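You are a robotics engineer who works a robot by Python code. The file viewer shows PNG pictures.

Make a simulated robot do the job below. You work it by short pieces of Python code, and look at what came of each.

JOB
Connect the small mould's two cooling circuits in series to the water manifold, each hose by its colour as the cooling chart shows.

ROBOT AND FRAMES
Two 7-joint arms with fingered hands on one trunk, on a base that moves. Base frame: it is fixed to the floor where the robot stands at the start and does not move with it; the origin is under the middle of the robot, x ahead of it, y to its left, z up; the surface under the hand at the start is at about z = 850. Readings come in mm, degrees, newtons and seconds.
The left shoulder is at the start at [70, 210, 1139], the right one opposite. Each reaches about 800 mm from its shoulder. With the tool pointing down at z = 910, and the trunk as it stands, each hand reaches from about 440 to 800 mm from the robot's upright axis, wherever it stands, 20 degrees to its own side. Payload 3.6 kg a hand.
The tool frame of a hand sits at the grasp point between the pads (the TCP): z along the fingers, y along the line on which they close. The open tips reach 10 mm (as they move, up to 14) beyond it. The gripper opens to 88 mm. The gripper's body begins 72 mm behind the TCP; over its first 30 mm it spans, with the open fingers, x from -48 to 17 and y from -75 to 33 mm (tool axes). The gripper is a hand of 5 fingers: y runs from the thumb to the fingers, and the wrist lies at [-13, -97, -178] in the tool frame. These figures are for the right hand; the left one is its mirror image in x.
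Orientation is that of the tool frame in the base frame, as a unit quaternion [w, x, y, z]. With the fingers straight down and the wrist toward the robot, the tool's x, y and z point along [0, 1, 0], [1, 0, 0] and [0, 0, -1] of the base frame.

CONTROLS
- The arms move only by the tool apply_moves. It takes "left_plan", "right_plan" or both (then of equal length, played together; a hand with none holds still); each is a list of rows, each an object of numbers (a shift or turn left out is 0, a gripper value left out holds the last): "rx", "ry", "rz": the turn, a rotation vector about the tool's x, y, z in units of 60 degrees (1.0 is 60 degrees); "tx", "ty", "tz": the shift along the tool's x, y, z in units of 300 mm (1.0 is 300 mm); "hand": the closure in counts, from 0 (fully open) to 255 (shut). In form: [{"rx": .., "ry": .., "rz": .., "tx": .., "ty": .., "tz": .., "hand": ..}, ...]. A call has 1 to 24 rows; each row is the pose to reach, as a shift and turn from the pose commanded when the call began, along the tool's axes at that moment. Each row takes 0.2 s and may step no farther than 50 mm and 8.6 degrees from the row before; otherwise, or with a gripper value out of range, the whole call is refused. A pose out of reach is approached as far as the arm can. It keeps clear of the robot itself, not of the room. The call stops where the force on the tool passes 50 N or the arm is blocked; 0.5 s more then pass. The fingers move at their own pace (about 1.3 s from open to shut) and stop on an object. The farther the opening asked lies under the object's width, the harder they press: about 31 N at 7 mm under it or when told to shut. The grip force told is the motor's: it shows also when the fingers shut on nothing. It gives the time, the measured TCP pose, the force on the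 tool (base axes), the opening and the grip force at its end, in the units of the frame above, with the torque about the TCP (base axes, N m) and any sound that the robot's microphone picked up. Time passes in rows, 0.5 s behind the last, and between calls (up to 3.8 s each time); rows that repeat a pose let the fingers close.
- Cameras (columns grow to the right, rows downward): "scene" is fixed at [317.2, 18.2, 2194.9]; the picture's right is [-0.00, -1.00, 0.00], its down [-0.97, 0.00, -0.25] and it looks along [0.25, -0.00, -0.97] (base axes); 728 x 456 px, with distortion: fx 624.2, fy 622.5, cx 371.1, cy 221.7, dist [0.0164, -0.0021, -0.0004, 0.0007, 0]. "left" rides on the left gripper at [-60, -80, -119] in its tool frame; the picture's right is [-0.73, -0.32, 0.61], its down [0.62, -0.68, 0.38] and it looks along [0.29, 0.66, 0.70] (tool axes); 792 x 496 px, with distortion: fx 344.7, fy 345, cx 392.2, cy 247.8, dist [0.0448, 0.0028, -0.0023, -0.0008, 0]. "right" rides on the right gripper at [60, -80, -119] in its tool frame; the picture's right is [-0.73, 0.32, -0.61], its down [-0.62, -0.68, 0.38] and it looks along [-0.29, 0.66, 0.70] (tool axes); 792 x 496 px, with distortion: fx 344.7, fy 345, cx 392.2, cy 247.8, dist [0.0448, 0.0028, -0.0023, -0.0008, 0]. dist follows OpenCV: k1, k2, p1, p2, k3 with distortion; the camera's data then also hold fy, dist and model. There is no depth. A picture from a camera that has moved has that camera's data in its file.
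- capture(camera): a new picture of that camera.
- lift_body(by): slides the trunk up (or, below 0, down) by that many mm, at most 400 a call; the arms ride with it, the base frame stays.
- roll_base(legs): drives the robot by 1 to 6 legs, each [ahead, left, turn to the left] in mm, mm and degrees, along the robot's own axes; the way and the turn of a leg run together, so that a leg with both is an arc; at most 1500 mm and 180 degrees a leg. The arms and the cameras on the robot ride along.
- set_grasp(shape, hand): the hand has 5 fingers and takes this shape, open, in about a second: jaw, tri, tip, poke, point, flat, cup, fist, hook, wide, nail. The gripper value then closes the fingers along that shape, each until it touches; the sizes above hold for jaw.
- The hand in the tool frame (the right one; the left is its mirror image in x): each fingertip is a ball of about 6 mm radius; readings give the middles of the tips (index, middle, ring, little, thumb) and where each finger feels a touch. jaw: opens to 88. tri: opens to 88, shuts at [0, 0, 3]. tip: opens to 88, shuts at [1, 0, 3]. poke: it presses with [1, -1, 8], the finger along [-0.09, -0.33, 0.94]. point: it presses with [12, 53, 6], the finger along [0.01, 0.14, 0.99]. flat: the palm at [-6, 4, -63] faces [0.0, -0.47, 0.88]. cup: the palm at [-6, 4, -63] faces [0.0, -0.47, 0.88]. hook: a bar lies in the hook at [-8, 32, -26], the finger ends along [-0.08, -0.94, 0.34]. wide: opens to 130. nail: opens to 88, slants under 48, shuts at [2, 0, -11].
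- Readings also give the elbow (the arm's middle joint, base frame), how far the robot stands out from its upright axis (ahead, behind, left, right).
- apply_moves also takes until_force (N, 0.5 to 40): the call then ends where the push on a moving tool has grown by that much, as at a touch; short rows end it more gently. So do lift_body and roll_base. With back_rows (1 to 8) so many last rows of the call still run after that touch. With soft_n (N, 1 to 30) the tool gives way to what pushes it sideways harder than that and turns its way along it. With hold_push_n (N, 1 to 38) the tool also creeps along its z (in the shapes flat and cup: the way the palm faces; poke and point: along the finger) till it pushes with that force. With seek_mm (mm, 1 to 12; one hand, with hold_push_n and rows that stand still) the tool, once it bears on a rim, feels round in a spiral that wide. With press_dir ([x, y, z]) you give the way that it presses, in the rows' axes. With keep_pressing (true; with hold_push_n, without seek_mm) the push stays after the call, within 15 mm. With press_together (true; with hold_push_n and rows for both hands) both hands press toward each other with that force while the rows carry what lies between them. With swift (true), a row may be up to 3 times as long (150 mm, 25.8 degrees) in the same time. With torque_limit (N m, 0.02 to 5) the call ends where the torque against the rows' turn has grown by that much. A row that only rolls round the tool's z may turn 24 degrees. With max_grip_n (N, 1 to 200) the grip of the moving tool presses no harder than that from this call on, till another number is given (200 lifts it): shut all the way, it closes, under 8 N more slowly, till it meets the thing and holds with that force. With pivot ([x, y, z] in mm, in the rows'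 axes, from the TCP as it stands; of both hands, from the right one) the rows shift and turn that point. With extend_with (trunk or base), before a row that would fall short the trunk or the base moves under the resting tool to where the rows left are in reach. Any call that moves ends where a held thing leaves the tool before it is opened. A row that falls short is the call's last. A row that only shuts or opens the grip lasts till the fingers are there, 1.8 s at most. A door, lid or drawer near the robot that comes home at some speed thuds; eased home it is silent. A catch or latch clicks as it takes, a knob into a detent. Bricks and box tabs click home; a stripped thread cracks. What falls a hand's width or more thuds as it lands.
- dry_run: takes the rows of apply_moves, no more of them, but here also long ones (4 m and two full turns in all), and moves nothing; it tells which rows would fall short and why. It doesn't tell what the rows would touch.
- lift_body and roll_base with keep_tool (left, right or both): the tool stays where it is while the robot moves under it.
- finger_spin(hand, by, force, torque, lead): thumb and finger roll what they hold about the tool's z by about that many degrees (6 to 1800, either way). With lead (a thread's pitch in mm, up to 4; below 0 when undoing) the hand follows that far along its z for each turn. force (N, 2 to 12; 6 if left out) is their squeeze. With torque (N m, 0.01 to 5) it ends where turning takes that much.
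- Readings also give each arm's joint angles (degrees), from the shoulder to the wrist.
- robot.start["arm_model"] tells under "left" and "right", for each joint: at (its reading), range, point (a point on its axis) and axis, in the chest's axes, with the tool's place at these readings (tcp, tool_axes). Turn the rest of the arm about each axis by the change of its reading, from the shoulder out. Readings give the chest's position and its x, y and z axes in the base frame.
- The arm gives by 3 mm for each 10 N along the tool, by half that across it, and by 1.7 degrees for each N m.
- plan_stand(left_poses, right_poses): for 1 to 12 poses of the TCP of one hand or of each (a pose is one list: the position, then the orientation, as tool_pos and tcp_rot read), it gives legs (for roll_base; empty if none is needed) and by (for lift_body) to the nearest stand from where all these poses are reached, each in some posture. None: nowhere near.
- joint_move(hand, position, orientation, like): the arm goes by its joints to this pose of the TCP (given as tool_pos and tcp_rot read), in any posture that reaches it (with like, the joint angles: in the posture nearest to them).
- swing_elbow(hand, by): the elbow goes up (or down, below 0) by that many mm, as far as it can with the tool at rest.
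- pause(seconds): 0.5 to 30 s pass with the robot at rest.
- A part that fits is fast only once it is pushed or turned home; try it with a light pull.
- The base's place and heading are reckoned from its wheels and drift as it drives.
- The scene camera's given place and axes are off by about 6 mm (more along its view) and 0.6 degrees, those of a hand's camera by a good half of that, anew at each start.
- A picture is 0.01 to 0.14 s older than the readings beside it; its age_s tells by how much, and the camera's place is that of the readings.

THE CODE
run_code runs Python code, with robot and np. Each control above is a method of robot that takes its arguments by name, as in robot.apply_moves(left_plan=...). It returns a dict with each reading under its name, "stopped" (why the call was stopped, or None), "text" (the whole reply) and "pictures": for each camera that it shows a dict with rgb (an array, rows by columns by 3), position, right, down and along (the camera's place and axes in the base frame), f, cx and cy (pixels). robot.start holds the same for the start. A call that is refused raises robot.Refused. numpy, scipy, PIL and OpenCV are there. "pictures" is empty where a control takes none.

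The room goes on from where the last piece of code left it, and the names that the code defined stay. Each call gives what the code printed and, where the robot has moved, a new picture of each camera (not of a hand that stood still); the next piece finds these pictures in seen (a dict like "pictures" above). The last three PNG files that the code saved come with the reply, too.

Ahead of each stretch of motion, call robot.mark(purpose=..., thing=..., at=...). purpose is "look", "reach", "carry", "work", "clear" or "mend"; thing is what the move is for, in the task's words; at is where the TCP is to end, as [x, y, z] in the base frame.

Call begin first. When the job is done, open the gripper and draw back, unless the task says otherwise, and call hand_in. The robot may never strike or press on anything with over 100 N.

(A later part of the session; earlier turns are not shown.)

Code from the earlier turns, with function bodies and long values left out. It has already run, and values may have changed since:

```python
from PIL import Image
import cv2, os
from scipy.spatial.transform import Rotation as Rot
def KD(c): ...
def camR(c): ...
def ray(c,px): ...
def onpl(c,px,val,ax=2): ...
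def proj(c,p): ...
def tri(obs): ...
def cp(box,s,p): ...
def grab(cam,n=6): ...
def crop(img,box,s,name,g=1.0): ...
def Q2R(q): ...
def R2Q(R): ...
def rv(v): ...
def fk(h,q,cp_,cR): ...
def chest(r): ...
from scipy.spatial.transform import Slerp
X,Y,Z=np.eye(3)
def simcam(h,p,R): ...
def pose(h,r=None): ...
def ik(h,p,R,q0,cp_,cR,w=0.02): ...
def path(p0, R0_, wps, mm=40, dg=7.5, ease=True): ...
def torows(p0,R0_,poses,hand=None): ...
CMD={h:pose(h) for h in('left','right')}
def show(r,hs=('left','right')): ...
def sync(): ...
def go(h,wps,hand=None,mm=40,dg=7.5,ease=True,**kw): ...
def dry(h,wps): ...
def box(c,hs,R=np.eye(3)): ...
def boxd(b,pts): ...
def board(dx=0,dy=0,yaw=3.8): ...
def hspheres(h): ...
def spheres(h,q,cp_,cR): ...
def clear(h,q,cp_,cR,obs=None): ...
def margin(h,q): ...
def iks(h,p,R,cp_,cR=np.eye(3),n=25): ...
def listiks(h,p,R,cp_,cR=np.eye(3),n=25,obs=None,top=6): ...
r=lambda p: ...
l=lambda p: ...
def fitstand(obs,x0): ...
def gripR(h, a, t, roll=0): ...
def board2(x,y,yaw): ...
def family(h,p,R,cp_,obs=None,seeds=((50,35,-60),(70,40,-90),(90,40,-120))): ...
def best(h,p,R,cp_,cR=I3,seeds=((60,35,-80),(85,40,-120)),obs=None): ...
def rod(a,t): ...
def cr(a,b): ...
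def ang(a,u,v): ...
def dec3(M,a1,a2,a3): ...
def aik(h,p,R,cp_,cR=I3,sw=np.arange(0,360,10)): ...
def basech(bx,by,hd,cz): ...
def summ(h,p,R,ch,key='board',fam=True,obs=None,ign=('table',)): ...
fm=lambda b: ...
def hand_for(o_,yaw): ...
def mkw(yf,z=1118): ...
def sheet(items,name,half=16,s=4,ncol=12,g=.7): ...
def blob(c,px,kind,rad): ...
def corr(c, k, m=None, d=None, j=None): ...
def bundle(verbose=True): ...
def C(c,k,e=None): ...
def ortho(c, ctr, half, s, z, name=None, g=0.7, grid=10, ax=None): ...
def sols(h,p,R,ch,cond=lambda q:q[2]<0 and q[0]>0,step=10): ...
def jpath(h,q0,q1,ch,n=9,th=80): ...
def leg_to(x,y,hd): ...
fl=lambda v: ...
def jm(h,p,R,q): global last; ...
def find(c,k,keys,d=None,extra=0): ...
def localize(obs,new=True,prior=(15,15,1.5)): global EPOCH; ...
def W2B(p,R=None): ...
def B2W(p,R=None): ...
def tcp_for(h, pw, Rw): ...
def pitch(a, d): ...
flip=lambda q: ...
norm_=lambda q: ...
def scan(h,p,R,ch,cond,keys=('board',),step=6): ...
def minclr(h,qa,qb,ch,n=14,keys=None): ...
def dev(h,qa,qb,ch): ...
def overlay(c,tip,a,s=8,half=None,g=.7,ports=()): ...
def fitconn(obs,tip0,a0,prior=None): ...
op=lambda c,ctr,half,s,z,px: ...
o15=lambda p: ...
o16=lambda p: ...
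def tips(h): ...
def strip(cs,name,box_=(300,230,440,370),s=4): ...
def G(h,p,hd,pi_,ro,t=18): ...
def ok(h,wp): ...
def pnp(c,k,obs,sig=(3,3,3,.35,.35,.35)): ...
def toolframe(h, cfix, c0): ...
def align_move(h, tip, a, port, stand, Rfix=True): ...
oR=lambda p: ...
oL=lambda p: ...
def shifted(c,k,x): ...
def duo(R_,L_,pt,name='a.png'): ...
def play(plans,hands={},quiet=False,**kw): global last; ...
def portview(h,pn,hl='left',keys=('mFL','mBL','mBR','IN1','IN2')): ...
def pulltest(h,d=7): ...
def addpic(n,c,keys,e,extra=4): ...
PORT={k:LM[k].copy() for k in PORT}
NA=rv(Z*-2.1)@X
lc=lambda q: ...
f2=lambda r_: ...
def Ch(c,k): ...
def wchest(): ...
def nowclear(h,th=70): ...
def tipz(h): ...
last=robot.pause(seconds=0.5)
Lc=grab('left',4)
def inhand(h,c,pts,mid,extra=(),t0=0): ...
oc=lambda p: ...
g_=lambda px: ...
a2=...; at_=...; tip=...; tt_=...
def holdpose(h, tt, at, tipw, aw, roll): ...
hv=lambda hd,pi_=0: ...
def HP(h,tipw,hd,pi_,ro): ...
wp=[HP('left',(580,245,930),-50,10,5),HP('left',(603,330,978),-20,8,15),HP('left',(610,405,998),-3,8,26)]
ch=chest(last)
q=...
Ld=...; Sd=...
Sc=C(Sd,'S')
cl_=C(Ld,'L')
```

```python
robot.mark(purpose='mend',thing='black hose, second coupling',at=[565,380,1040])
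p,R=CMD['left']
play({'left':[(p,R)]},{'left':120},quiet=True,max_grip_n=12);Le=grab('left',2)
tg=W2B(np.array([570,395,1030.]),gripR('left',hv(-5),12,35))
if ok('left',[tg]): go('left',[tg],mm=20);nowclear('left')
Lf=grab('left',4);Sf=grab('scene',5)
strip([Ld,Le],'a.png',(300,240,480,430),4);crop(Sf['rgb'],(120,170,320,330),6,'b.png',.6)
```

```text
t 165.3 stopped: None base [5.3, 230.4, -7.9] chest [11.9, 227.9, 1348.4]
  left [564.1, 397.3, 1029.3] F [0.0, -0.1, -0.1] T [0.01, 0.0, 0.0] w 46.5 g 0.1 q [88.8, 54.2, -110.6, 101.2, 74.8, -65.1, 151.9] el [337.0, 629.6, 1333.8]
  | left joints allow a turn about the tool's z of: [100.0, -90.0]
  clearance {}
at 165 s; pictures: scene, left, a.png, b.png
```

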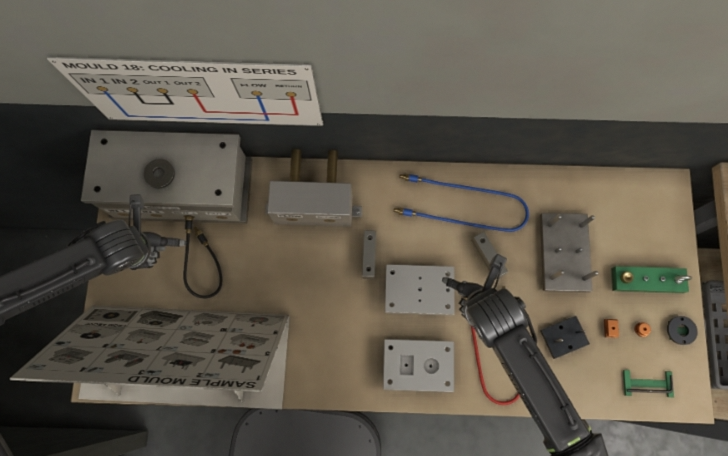

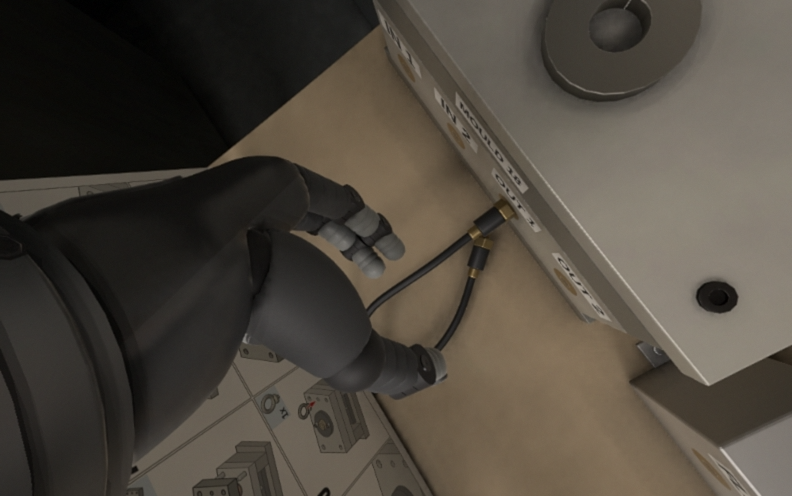

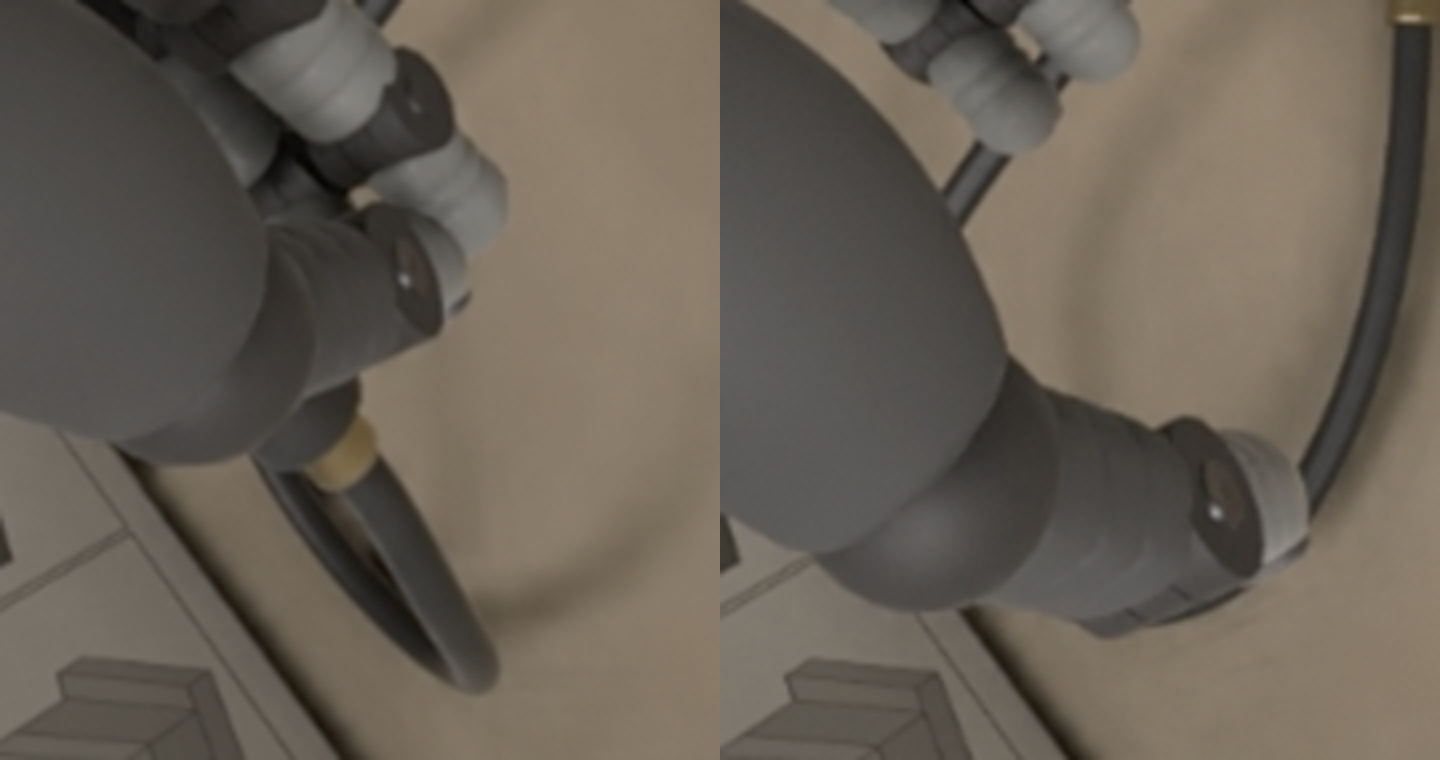

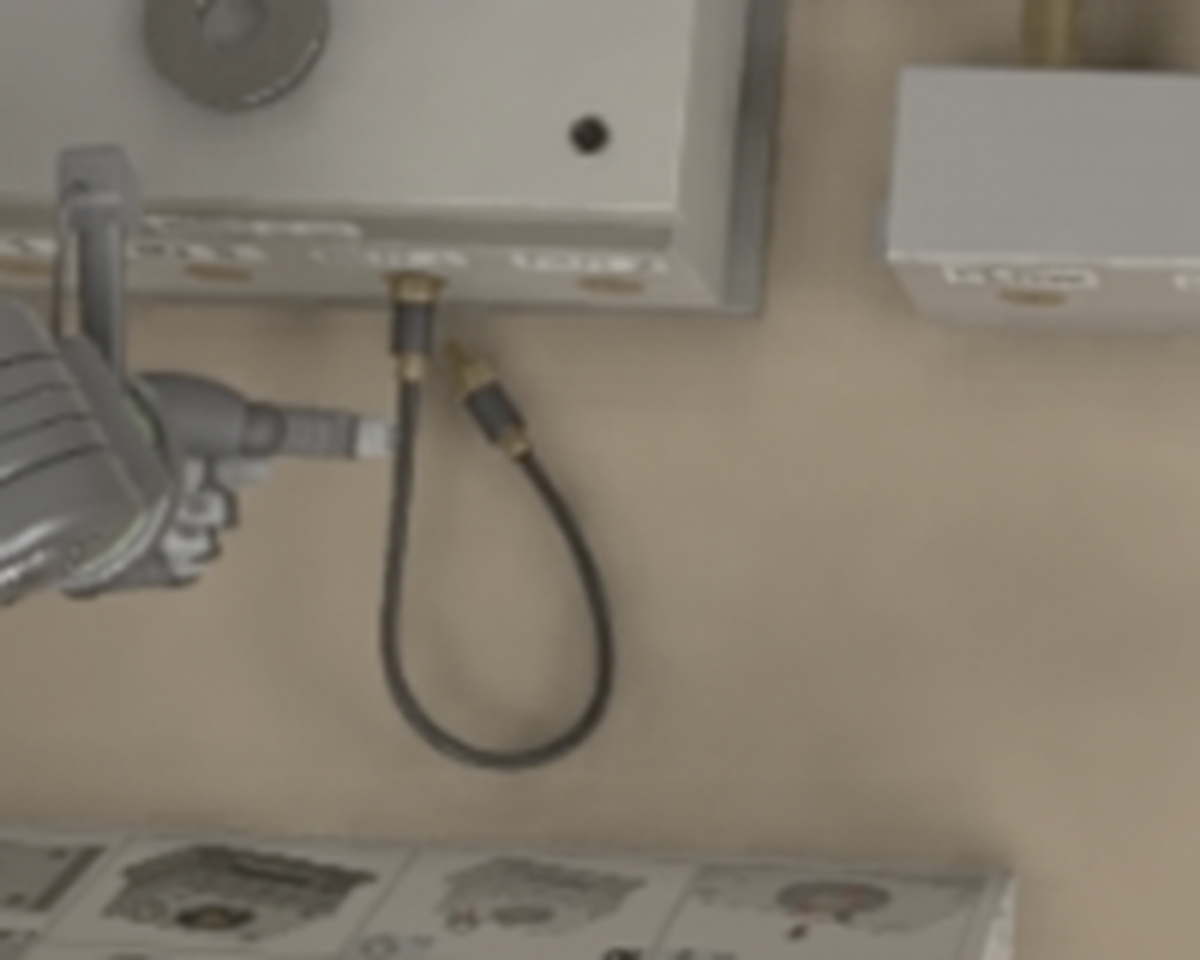

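```python
cl_=Ch(Lf,'L');Sc=C(Sf,'S')
a=ortho(Sc,(605,380),50,7,857.5);b=ortho(cl_,(605,380),50,7,857.5);Image.fromarray(np.hstack([a,b])).save('a.png')
def grip2(h,a,t,roll=0):
    # little finger toward the tip, index and camera to the rear; roll>0 brings the wrist over the coupling
    a=np.array(a,float);a/=np.linalg.norm(a);up=Z-a*(a@Z);up/=np.linalg.norm(up);t=np.radians(t)
    z=np.sin(t)*a-np.cos(t)*up;xi=np.cos(t)*a+np.sin(t)*up
    x=-xi if h=='right' else xi
    return rv(a*(-roll if h=='right' else roll))@np.array([x,np.cross(z,x),z]).T
ch=wchest();anyl=lambda q:q[2]<0 and q[0]>0 and q[5]<0
for tt in(25,32,40):
    r_=scan('left',(608,376,861),grip2('left',hv(35),tt),ch,anyl);print('pick',tt,f2(r_),None if r_ is None else {k:v for k,v in r_[4].items() if v[0]<50})
    for ro in(-15,0,15):
        for so in(65,20):
            r_=scan('left',PORT['IN2']-NA*so,grip2('left',NA,tt,ro),ch,anyl);print('   IN2',ro,so,f2(r_),None if r_ is None else {k:v for k,v in r_[4].items() if v[0]<40 and k!='table'})
```

```text
pick 25 m33 c39 [65, 40, -114, 77, 6, -21, 53] {'mould': (12, 'hand'), 'table': (29, 'hand'), 'board': (39, 'cam')}
   IN2 -15 65 m8 c50 [72, 47, -136, 55, -150, -49, -164] {}
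   IN2 -15 20 m13 c51 [66, 36, -134, 31, -151, -60, -155] {'mould': (2, 'hand')}
   IN2 0 65 m16 c39 [61, 56, -100, 68, 148, -30, -127] {'board': (39, 'fore')}
   IN2 0 20 m12 c52 [62, 47, -100, 52, 152, -38, -130] {'mould': (2, 'hand')}
   IN2 15 65 m25 c71 [76, 52, -122, 77, 119, -19, -94] {}
   IN2 15 20 m28 c87 [74, 45, -119, 62, 134, -25, -108] {'mould': (2, 'hand')}
pick 32 m30 c26 [65, 39, -117, 79, -6, -29, 61] {'mould': (16, 'hand'), 'table': (28, 'hand'), 'board': (26, 'cam')}
   IN2 -15 65 m3 c27 [62, 53, -115, 60, -161, -42, -168] {'board': (27, 'fore')}
   IN2 -15 20 m7 c47 [65, 42, -126, 41, -151, -52, -165] {'mould': (7, 'hand')}
   IN2 0 65 m16 c21 [53, 58, -92, 72, 148, -24, -134] {'board': (21, 'fore')}
   IN2 0 20 m11 c37 [57, 50, -94, 57, 153, -31, -137] {'mould': (7, 'hand'), 'board': (37, 'fore')}
   IN2 15 65 m32 c57 [71, 56, -115, 81, 106, -13, -90] {}
   IN2 15 20 m23 c80 [75, 47, -122, 67, 141, -16, -117] {'mould': (7, 'hand')}
pick 40 m28 c12 [64, 38, -119, 81, -14, -38, 65] {'mould': (21, 'hand'), 'table': (27, 'hand'), 'board': (12, 'cam')}
   IN2 -15 65 m5 c20 [70, 51, -134, 63, -130, -45, 167] {'board': (20, 'cam')}
   IN2 -15 20 m3 c-16 [40, 46, -67, 47, 161, -45, -156] {'mould': (13, 'hand'), 'board': (-16, 'fore')}
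   IN2 0 65 m12 c32 [75, 54, -133, 75, -134, -23, 160] {'board': (32, 'cam')}
   IN2 0 20 m7 c15 [51, 52, -87, 62, 157, -26, -150] {'mould': (13, 'hand'), 'board': (15, 'fore')}
   IN2 15 65 m30 c41 [70, 58, -117, 83, 97, -4, -86] {}
   IN2 15 20 m21 c60 [70, 51, -116, 71, 143, -9, -129] {'mould': (13, 'hand')}
at 165 s; pictures: a.png
```

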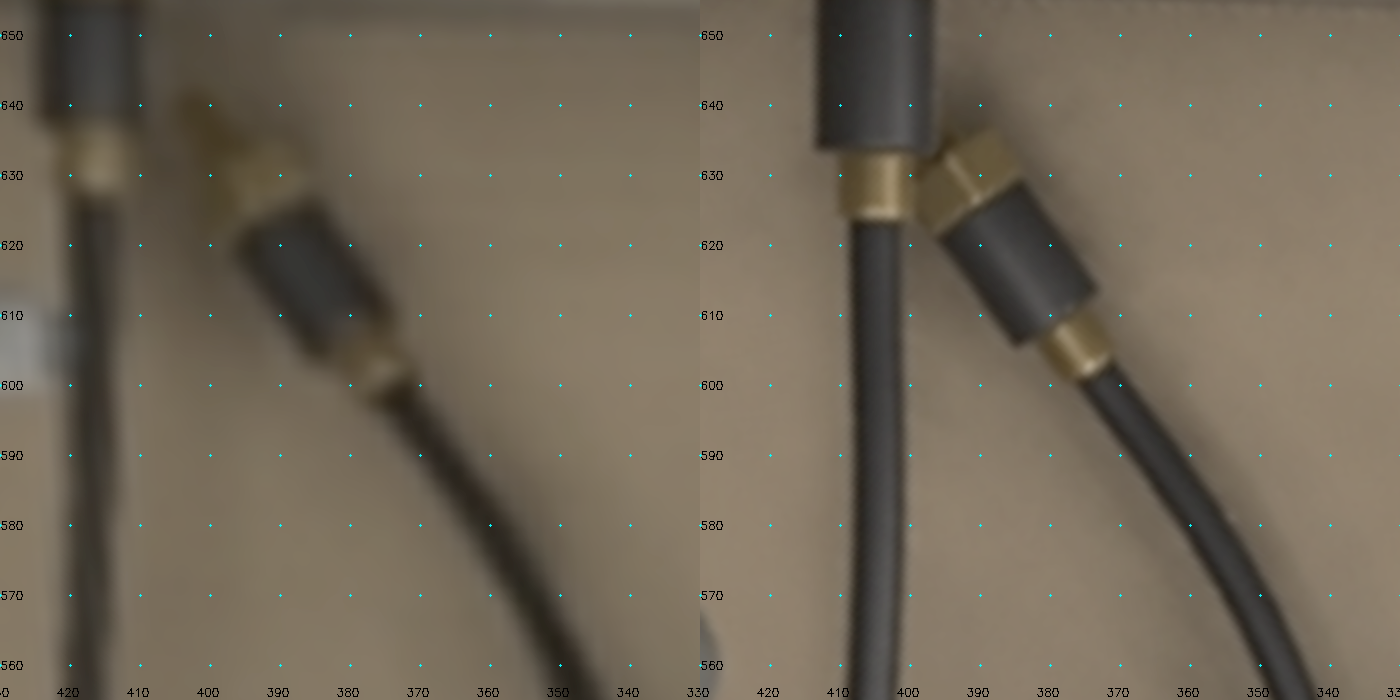

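```python
from scipy.interpolate import splprep,splev
def polyd(P_,q):
    A=P_[:-1];B=P_[1:];d=B-A;t=np.clip(((q-A)*d).sum(1)/(d*d).sum(1),0,1);return np.linalg.norm(A+d*t[:,None]-q,axis=1).min()
def snap(c,P_,rad=5,dark=True):
    tck,_=splprep(np.array(P_,float).T,s=0,k=min(3,len(P_)-1));u=np.linspace(0,1,60);Q=np.array(splev(u,tck)).T;T=np.array(splev(u,tck,der=1)).T;T/=np.linalg.norm(T,axis=1)[:,None];N=T[:,::-1]*[1,-1]
    return Q
sp=[cp((120,170),6,p) for p in((521,453),(556,505),(590,570),(607,650),(598,712),(560,752),(505,763),(445,745),(400,690),(388,630),(396,540),(405,450),(409,385))]
crop(Le['rgb'],(320,120,560,440),4,'a.png',.6);crop(Lf['rgb'],(340,190,540,400),5,'b.png',.6)
```

```text
at 165 s; pictures: a.png, b.png
```

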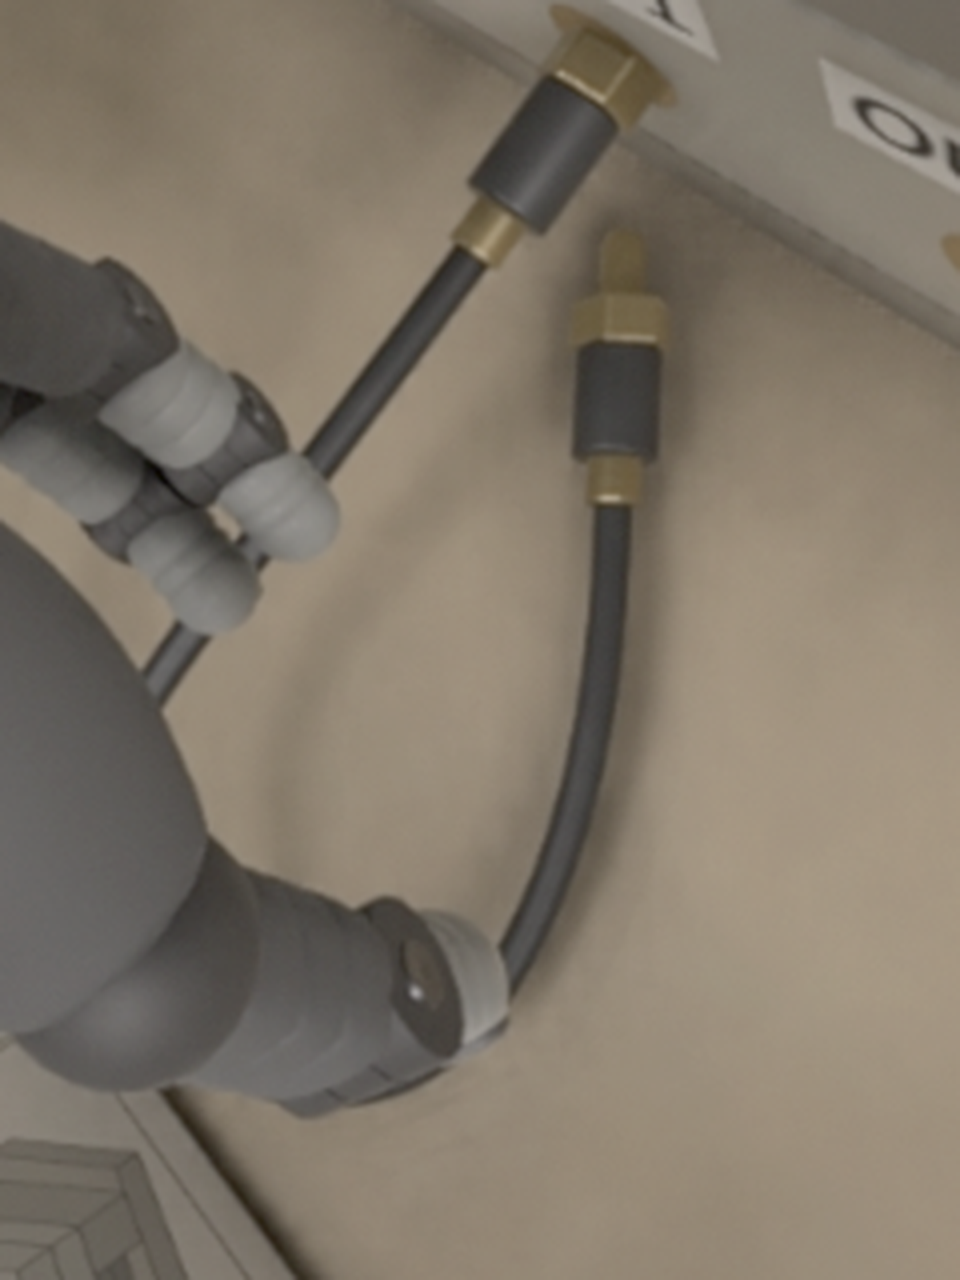

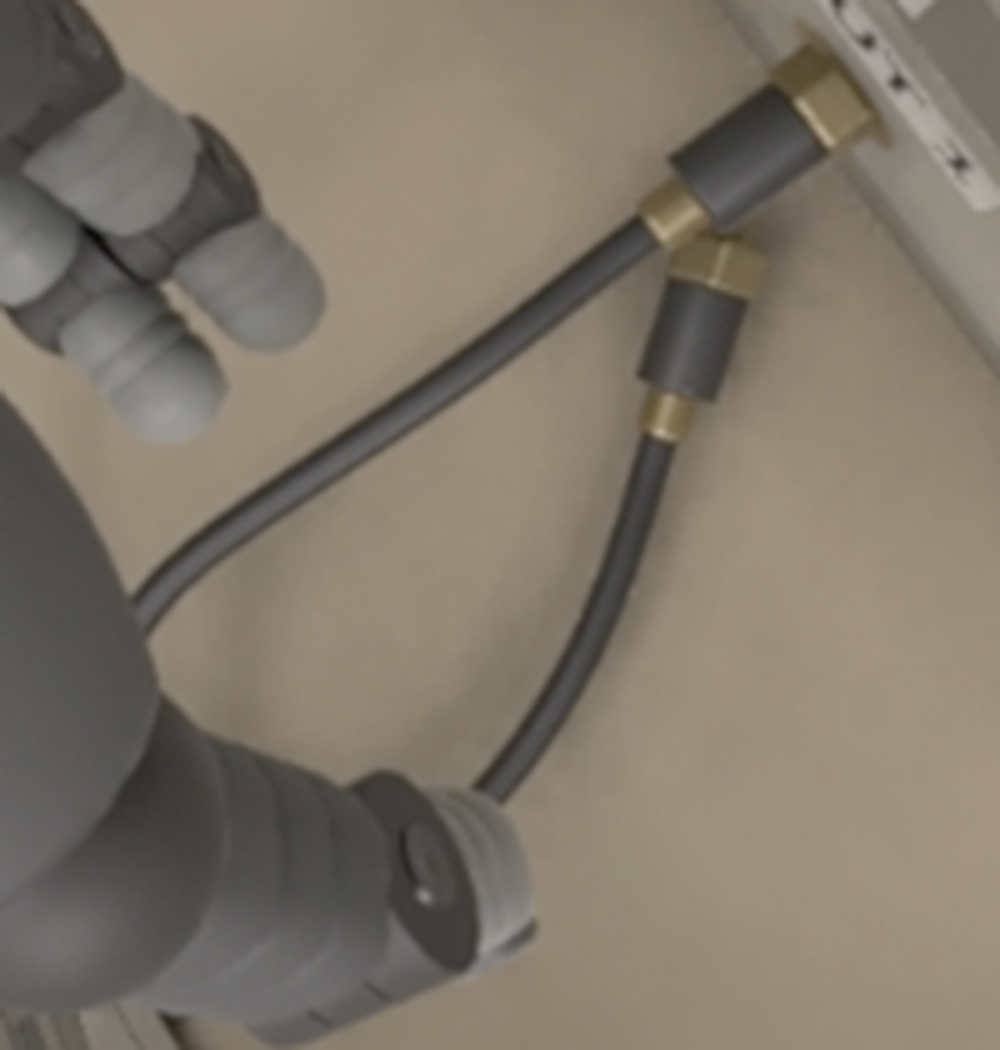

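```python
cE=Ch(Le,'L');cF=Ch(Lf,'L')
def curve3(c1,P1,c2,P2,zs=np.arange(845,915,.25)):
    Q=snap(c2,P2);out=[]
    for p in P1:
        o_,d=ray(c1,p);pts=o_+d*((zs-o_[2])/d[2])[:,None];uv=proj(c2,pts);e=[polyd(Q,u) for u in uv];i=int(np.argmin(e));out.append(pts[i]);print(pts[i],round(e[i],2))
    return np.array(out)
E=lambda p:cp((320,120),4,p);F_=lambda p:cp((340,190),5,p)
Bleg=curve3(cF,[F_(p) for p in((660,440),(637,520),(605,610),(563,700),(520,765),(492,795))],cE,[E(p) for p in((617,460),(613,505),(609,600),(598,700),(575,810),(545,900),(510,975))])
Aleg=curve3(cF,[F_(p) for p in((645,230),(540,315),(400,415),(260,510),(180,572),(140,615))],C(Sf,'S'),sp[6:])
print(tri([(cE,E((613,503))),(cF,F_((661,438)))]),tri([(cE,E((620,343))),(cF,F_((712,290)))]))
print([onpl(C(Sf,'S'),p,860).round(0).tolist() for p in sp])
```

```text
[601.8 373.4 859.8] 0.03
[589.8 364.4 861.2] 0.05
[575.5 354.9 862.2] 0.03
[559.8 346.6 863.5] 0.06
[546.3 341.5 863. ] 0.06
[538.6 339.8 861.2] 0.02
[620.7 404.5 892. ] 1.78
[599.  403.5 900.8] 0.01
[571.3 404.1 900.2] 0.02
[543.4 405.3 901.2] 0.0
[526.1 405.1 900.2] 0.01
[499.4 404.3 846.5] 0.0
(array([601.9, 373.5, 859.1]), [0.2, 0.2]) (array([625.2, 389.5, 861.5]), [0.1, 0.1])
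[[599.0, 374.0, 860.0], [580.0, 360.0, 860.0], [556.0, 346.0, 860.0], [527.0, 339.0, 860.0], [505.0, 341.0, 860.0], [490.0, 353.0, 860.0], [486.0, 373.0, 860.0], [493.0, 394.0, 860.0], [513.0, 412.0, 860.0], [535.0, 418.0, 860.0], [567.0, 417.0, 860.0], [601.0, 416.0, 860.0], [625.0, 416.0, 860.0]]
at 165 s; pictures: none, as the robot has not moved
```

```python
robot.mark(purpose='mend',thing='black hose, turn its loop over',at=[565,349,861])
pT_=np.array([564,348.5,858.5]);Rg=gripR('left',hv(12),10,-1)
wp=[tcp_for('left',pT_+np.array([0,-6,70]),gripR('left',hv(8),11,8)),tcp_for('left',pT_+np.array([0,-3,18]),Rg)]
q=np.array(last['left_joint angles']);ch=chest(last)
for pp,RR in path(*CMD['left'],wp,mm=30):
    q,e=ik('left',pp,RR,q,*ch);print(q.round(0),round(e),{k:v for k,v in clear('left',q,*wchest()).items() if v[0]<40})
if ok('left',wp):
    go('left',wp,hand=180,mm=25);nowclear('left')
    Lg=grab('left',3);Sg=grab('scene',3)
    ortho(Ch(Lg,'L'),(570,355),50,7,861,'a.png')
```

```text
[  88.   50. -112.   99.   73.  -67.  156.] 0 {}
[  86.   43. -113.   96.   70.  -72.  164.] 0 {}
[  84.   36. -115.   91.   69.  -77.  170.] 0 {}
[  81.   28. -116.   83.   70.  -80.  171.] 4 {}
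[  80.   18. -124.   72.   77.  -80.  171.] 9 {}
[  77.   10. -129.   61.   81.  -80.  171.] 5 {'mould': (20, 'cam')}
[  75.    7. -132.   55.   83.  -80.  171.] 2 {'mould': (18, 'cam')}
left hand would fall short: row 1, 2 (row 1: joint 6, 7 at its end (1 is at the shoulder); short by 19.0 mm and 5.0 degrees; another posture of the arm reaches the last pose; with extend_with the robot looks for a place from which the rows are in reach)
left fingertips at the last pose, as now bent (base frame): [[559.0, 378.0, 878.0], [546.0, 375.0, 875.0], [531.0, 335.0, 921.0], [522.0, 332.0, 925.0], [565.0, 318.0, 875.0]]
at 165 s; pictures: scene
```

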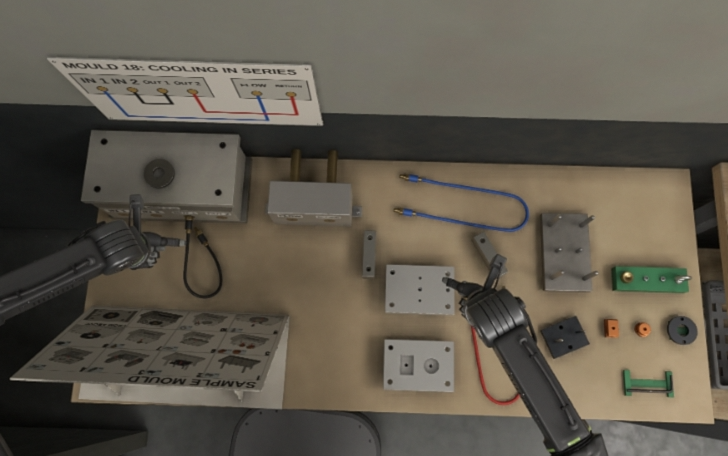

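```python
def sim(h,wp,mm=40,th=40,every=2,start=None,ch=None):
    q=np.array(last[h+'_joint angles']);ch=ch or chest(last);wc=B2W(*ch)
    for i,(pp,RR) in enumerate(path(*(start or CMD[h]),wp,mm=mm)):
        q,e=ik(h,pp,RR,q,*ch)
        if i%every==0 or e>1: print(q.round(0),round(e),{k:v for k,v in clear(h,q,*wc).items() if v[0]<th and k!='table'})
Rg=grip2('left',hv(27),2,0)
mid=Slerp([0,1],Rot.from_matrix([B2W(*CMD['left'])[1],Rg]))(.85).as_matrix()
wp=[tcp_for('left',pT_+np.array([0,-2,100]),mid),tcp_for('left',pT_+np.array([2,-4,28]),Rg)]
sim('left',wp)
if ok('left',wp):
    go('left',wp,hand=175,mm=25);nowclear('left')
    Lg=grab('left',3);Sg=grab('scene',3)
    ortho(Ch(Lg,'L'),(570,355),50,7,861,'a.png')
```

```text
[  89.   53. -111.  101.   74.  -64.  150.] 0 {}
[  88.   53. -113.  102.   68.  -60.  140.] 0 {}
[  88.   53. -115.  103.   63.  -56.  129.] 0 {}
[  88.   53. -117.  103.   58.  -50.  119.] 0 {}
[  88.   53. -119.  103.   54.  -44.  108.] 0 {}
[  89.   52. -122.  102.   52.  -38.   97.] 0 {}
[  90.   51. -125.  100.   50.  -31.   86.] 0 {'mould': (35, 'hand')}
[  91.   48. -130.   98.   50.  -23.   74.] 0 {'mould': (33, 'hand')}
[  95.   44. -137.   96.   51.  -14.   64.] 0 {'mould': (34, 'hand')}
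[  95.   39. -144.   91.   49.   -4.   57.] 0 {'mould': (36, 'hand')}
[  89.   33. -146.   81.   42.    6.   51.] 0 {}
t 170.5 stopped: None base [5.3, 230.4, -7.9] chest [11.8, 226.8, 1350.1]
  left [560.7, 346.3, 889.7] F [0.7, -0.4, 0.3] T [0.02, -0.01, 0.01] w 25.5 g 0.0 q [69.9, 43.6, -114.0, 78.7, 105.8, -15.3, -36.7] el [354.9, 585.1, 1257.4]
  | left joints allow a turn about the tool's z of: [70.0, 0.0]
  clearance {'mould': (45, 'hand'), 'table': (56, 'hand'), 'board': (63, 'cam')}
at 171 s; pictures: scene, left, a.png
```

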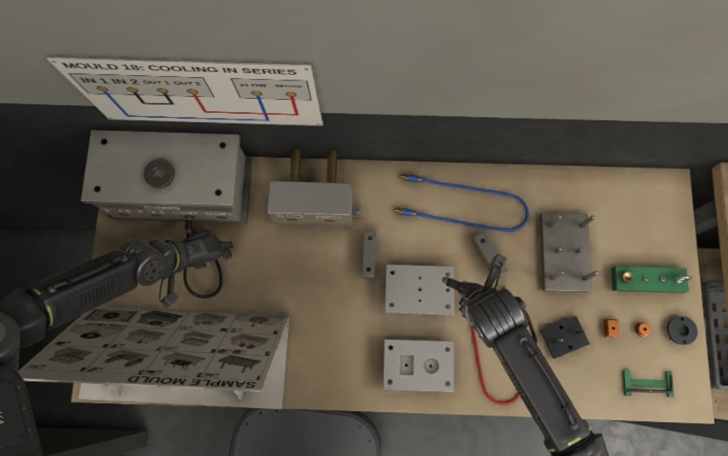

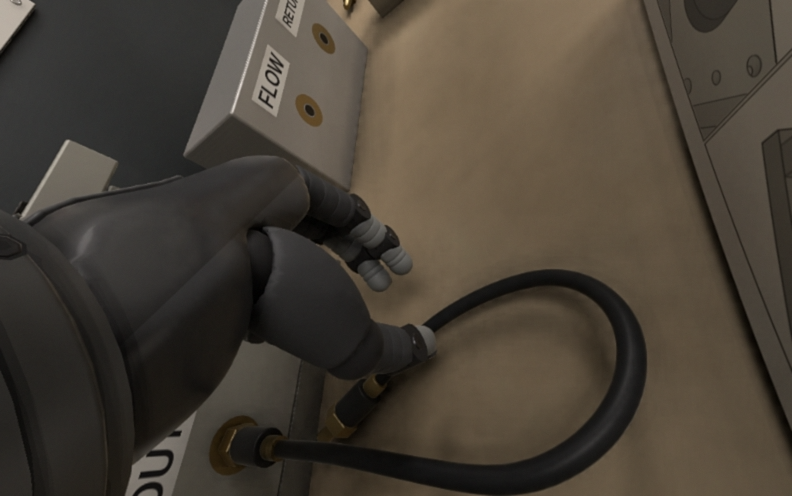

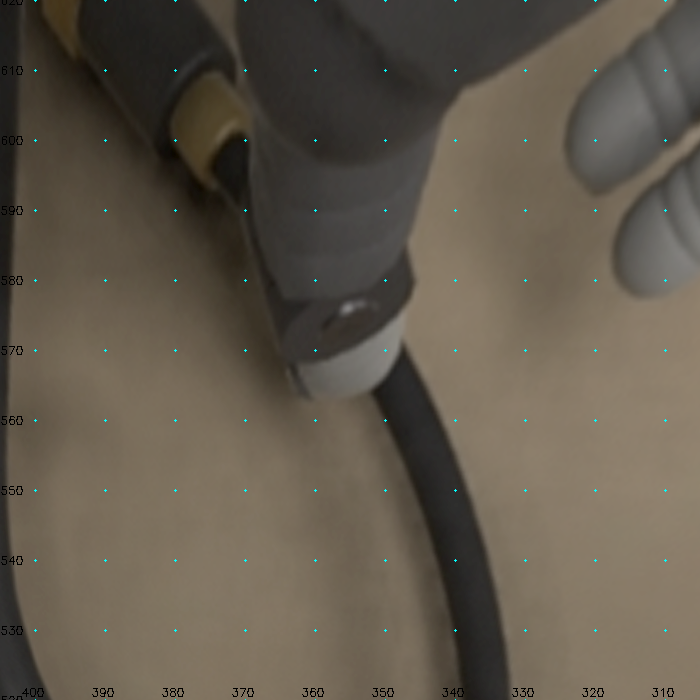

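```python
go('left',[tcp_for('left',pT_+Z*4,Rg)],mm=10,quiet=True)
go('left',[tcp_for('left',pT_-Z*2,Rg)],mm=2,ease=False,until_force=2.5,quiet=True);tipz('left')
p,R=CMD['left']
play({'left':[(p,R)]*2},{'left':255},max_grip_n=12,quiet=True);tips('left');tipz('left');La=grab('left',2)
go('left',[(p+Z*25+np.array([-6,-3,0]),R)],mm=8,ease=False,quiet=True);tips('left');print(last['stopped']);Lb=grab('left',2)
strip([La,Lb],'a.png',(320,220,520,420),4)
```

```text
tip heights [857.2 858.1 857.9] F [1.0, 0.5, 0.6]
  tips [-8.7, 4.4, 3.9] [6.7, 4.9, 4.9] [-1.2, -10.5, 3.9] touch [None, [8.7, 4.3, 12.4], None, None, None] w 0.0 g 4.9
  tip heights [857.2 856.8 857.4] F [0.9, -0.7, 2.8]
  tips [-8.9, 3.6, 3.2] [10.9, 2.6, 4.1] [-0.4, -7.6, 3.0] touch None w 0.0 g 11.7
None
at 176 s; pictures: scene, left, a.png
```

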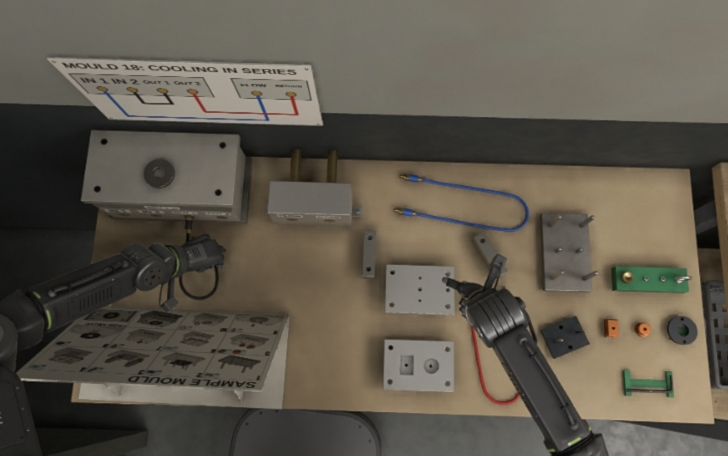

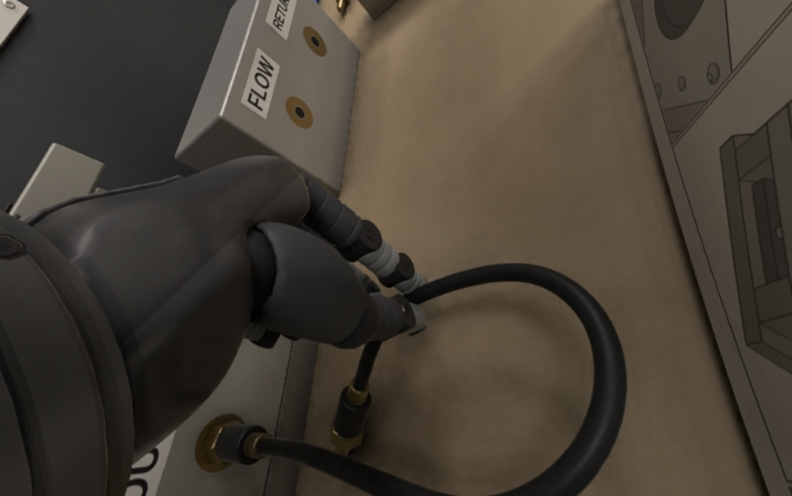

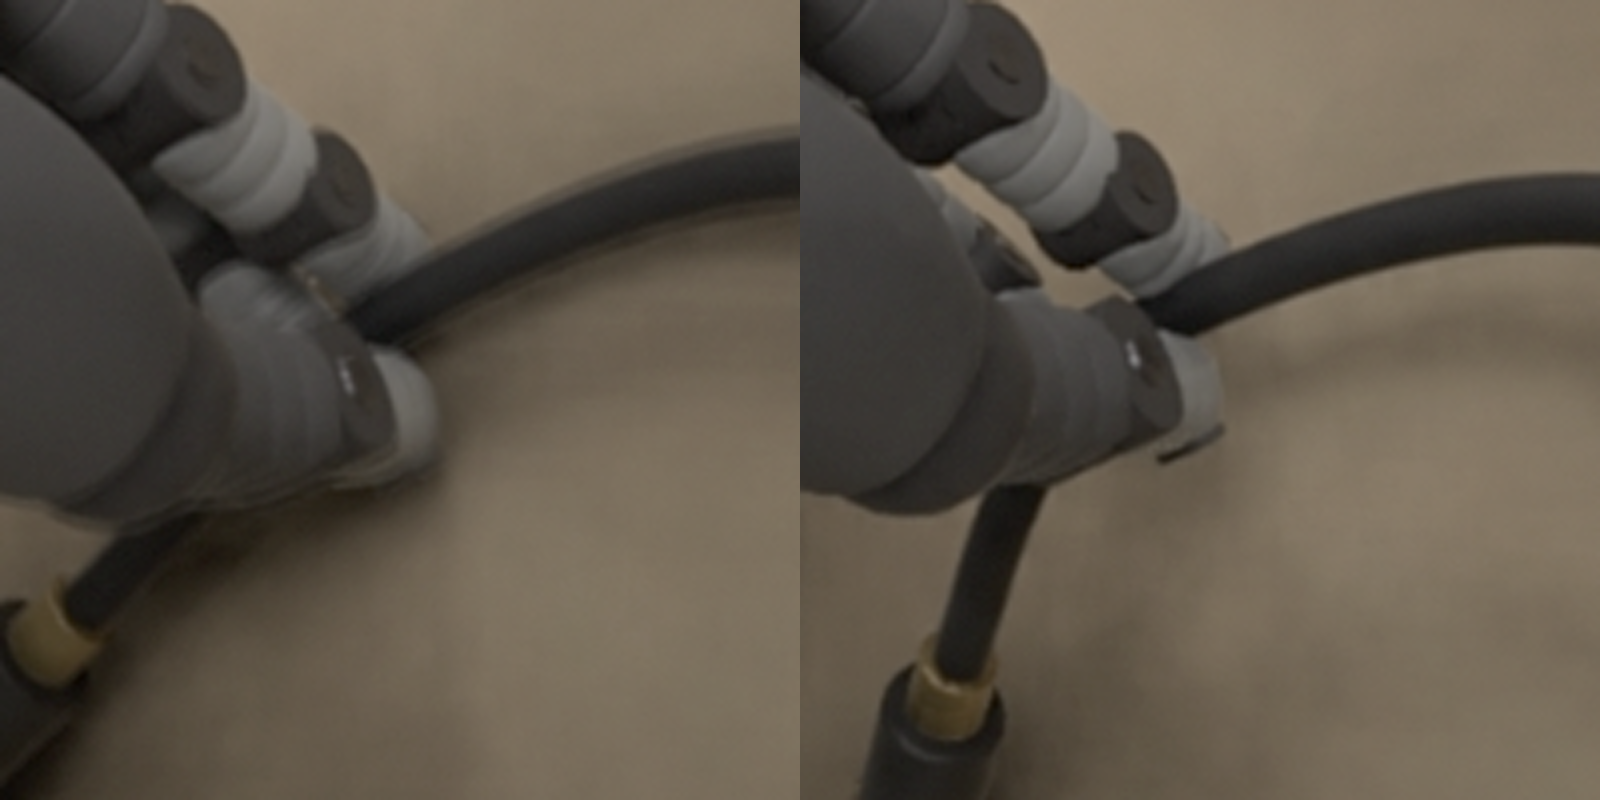

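```python
def G2(h,p,hd,t=2,ro=0): return tcp_for(h,p,grip2(h,hv(hd),t,ro))
wp=[G2('left',(548,335,930),20,2,3),G2('left',(548,345,985),12,2,8),G2('left',(548,372,1005),6,2,10)]
sim('left',wp,every=3)
if ok('left',wp):
    go('left',wp,mm=14,dg=4);nowclear('left')
    Lh=grab('left',3);Sh=grab('scene',3);crop(Sh['rgb'],(100,170,300,330),6,'b.png',.6)
```

```text
[  73.   45. -116.   83.  101.  -17.  -32.] 0 {}
[  86.   49. -114.   91.  106.  -39.  -43.] 0 {}
t 179.3 stopped: None base [5.3, 230.4, -7.9] chest [12.3, 228.1, 1351.1]
  left [542.9, 372.0, 1007.7] F [-0.3, -0.3, -0.5] T [-0.03, -0.02, -0.02] w 0.0 g 11.9 q [86.6, 51.5, -112.7, 92.1, 106.5, -42.5, -47.3] el [346.5, 619.6, 1326.4]
  | left joints allow a turn about the tool's z of: [70.0, -20.0]
  clearance {}
at 179 s; pictures: scene, left, b.png
```

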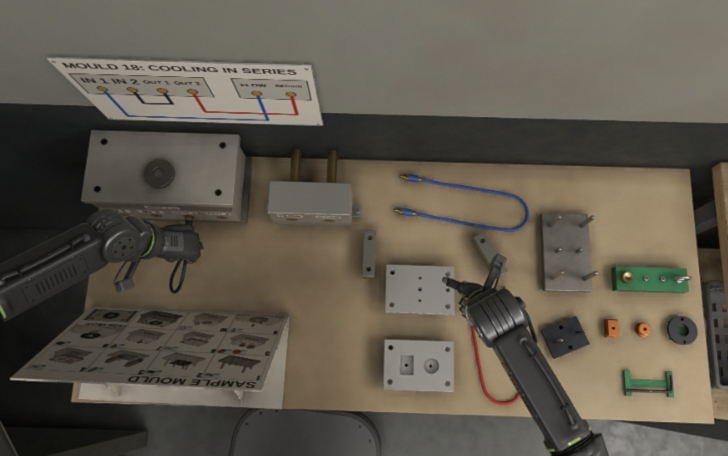

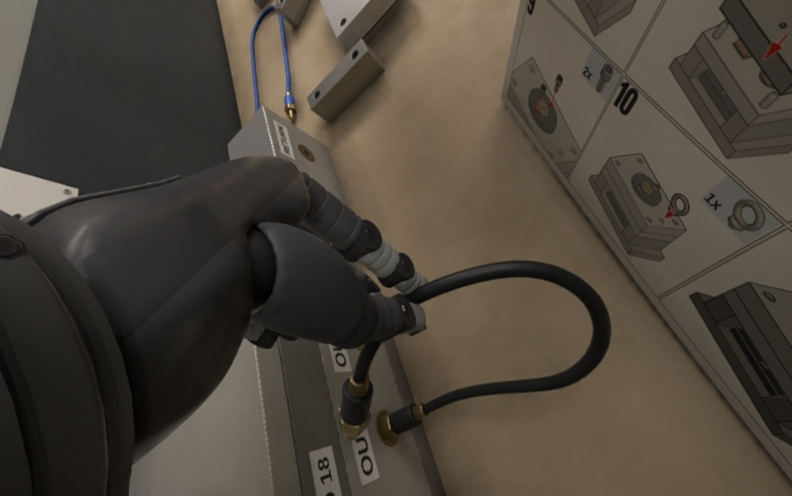

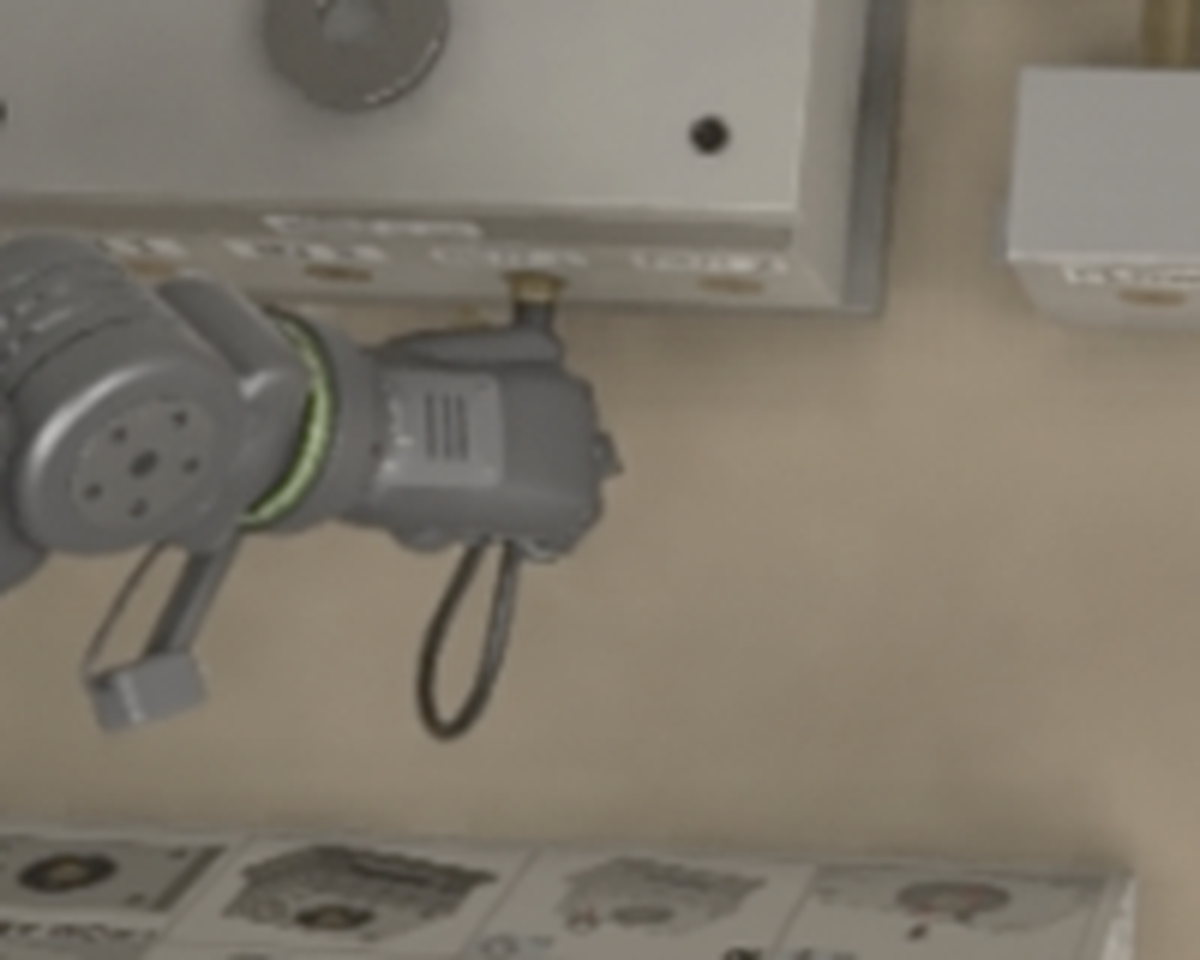

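```python
import inspect
from PIL import Image
S=grab('scene',4);L=grab('left',4);R_=grab('right',4)
```

```text
at 179 s; pictures: none, as the robot has not moved
```

```python
Image.fromarray(cv2.resize(S['rgb'],None,fx=2,fy=2,interpolation=cv2.INTER_CUBIC)).save('s.png')
Image.fromarray(cv2.resize(L['rgb'],None,fx=1.6,fy=1.6,interpolation=cv2.INTER_CUBIC)).save('l.png')
Image.fromarray(cv2.resize(R_['rgb'],None,fx=1.6,fy=1.6,interpolation=cv2.INTER_CUBIC)).save('r.png')
```

```text
at 179 s; pictures: s.png, l.png, r.png
```

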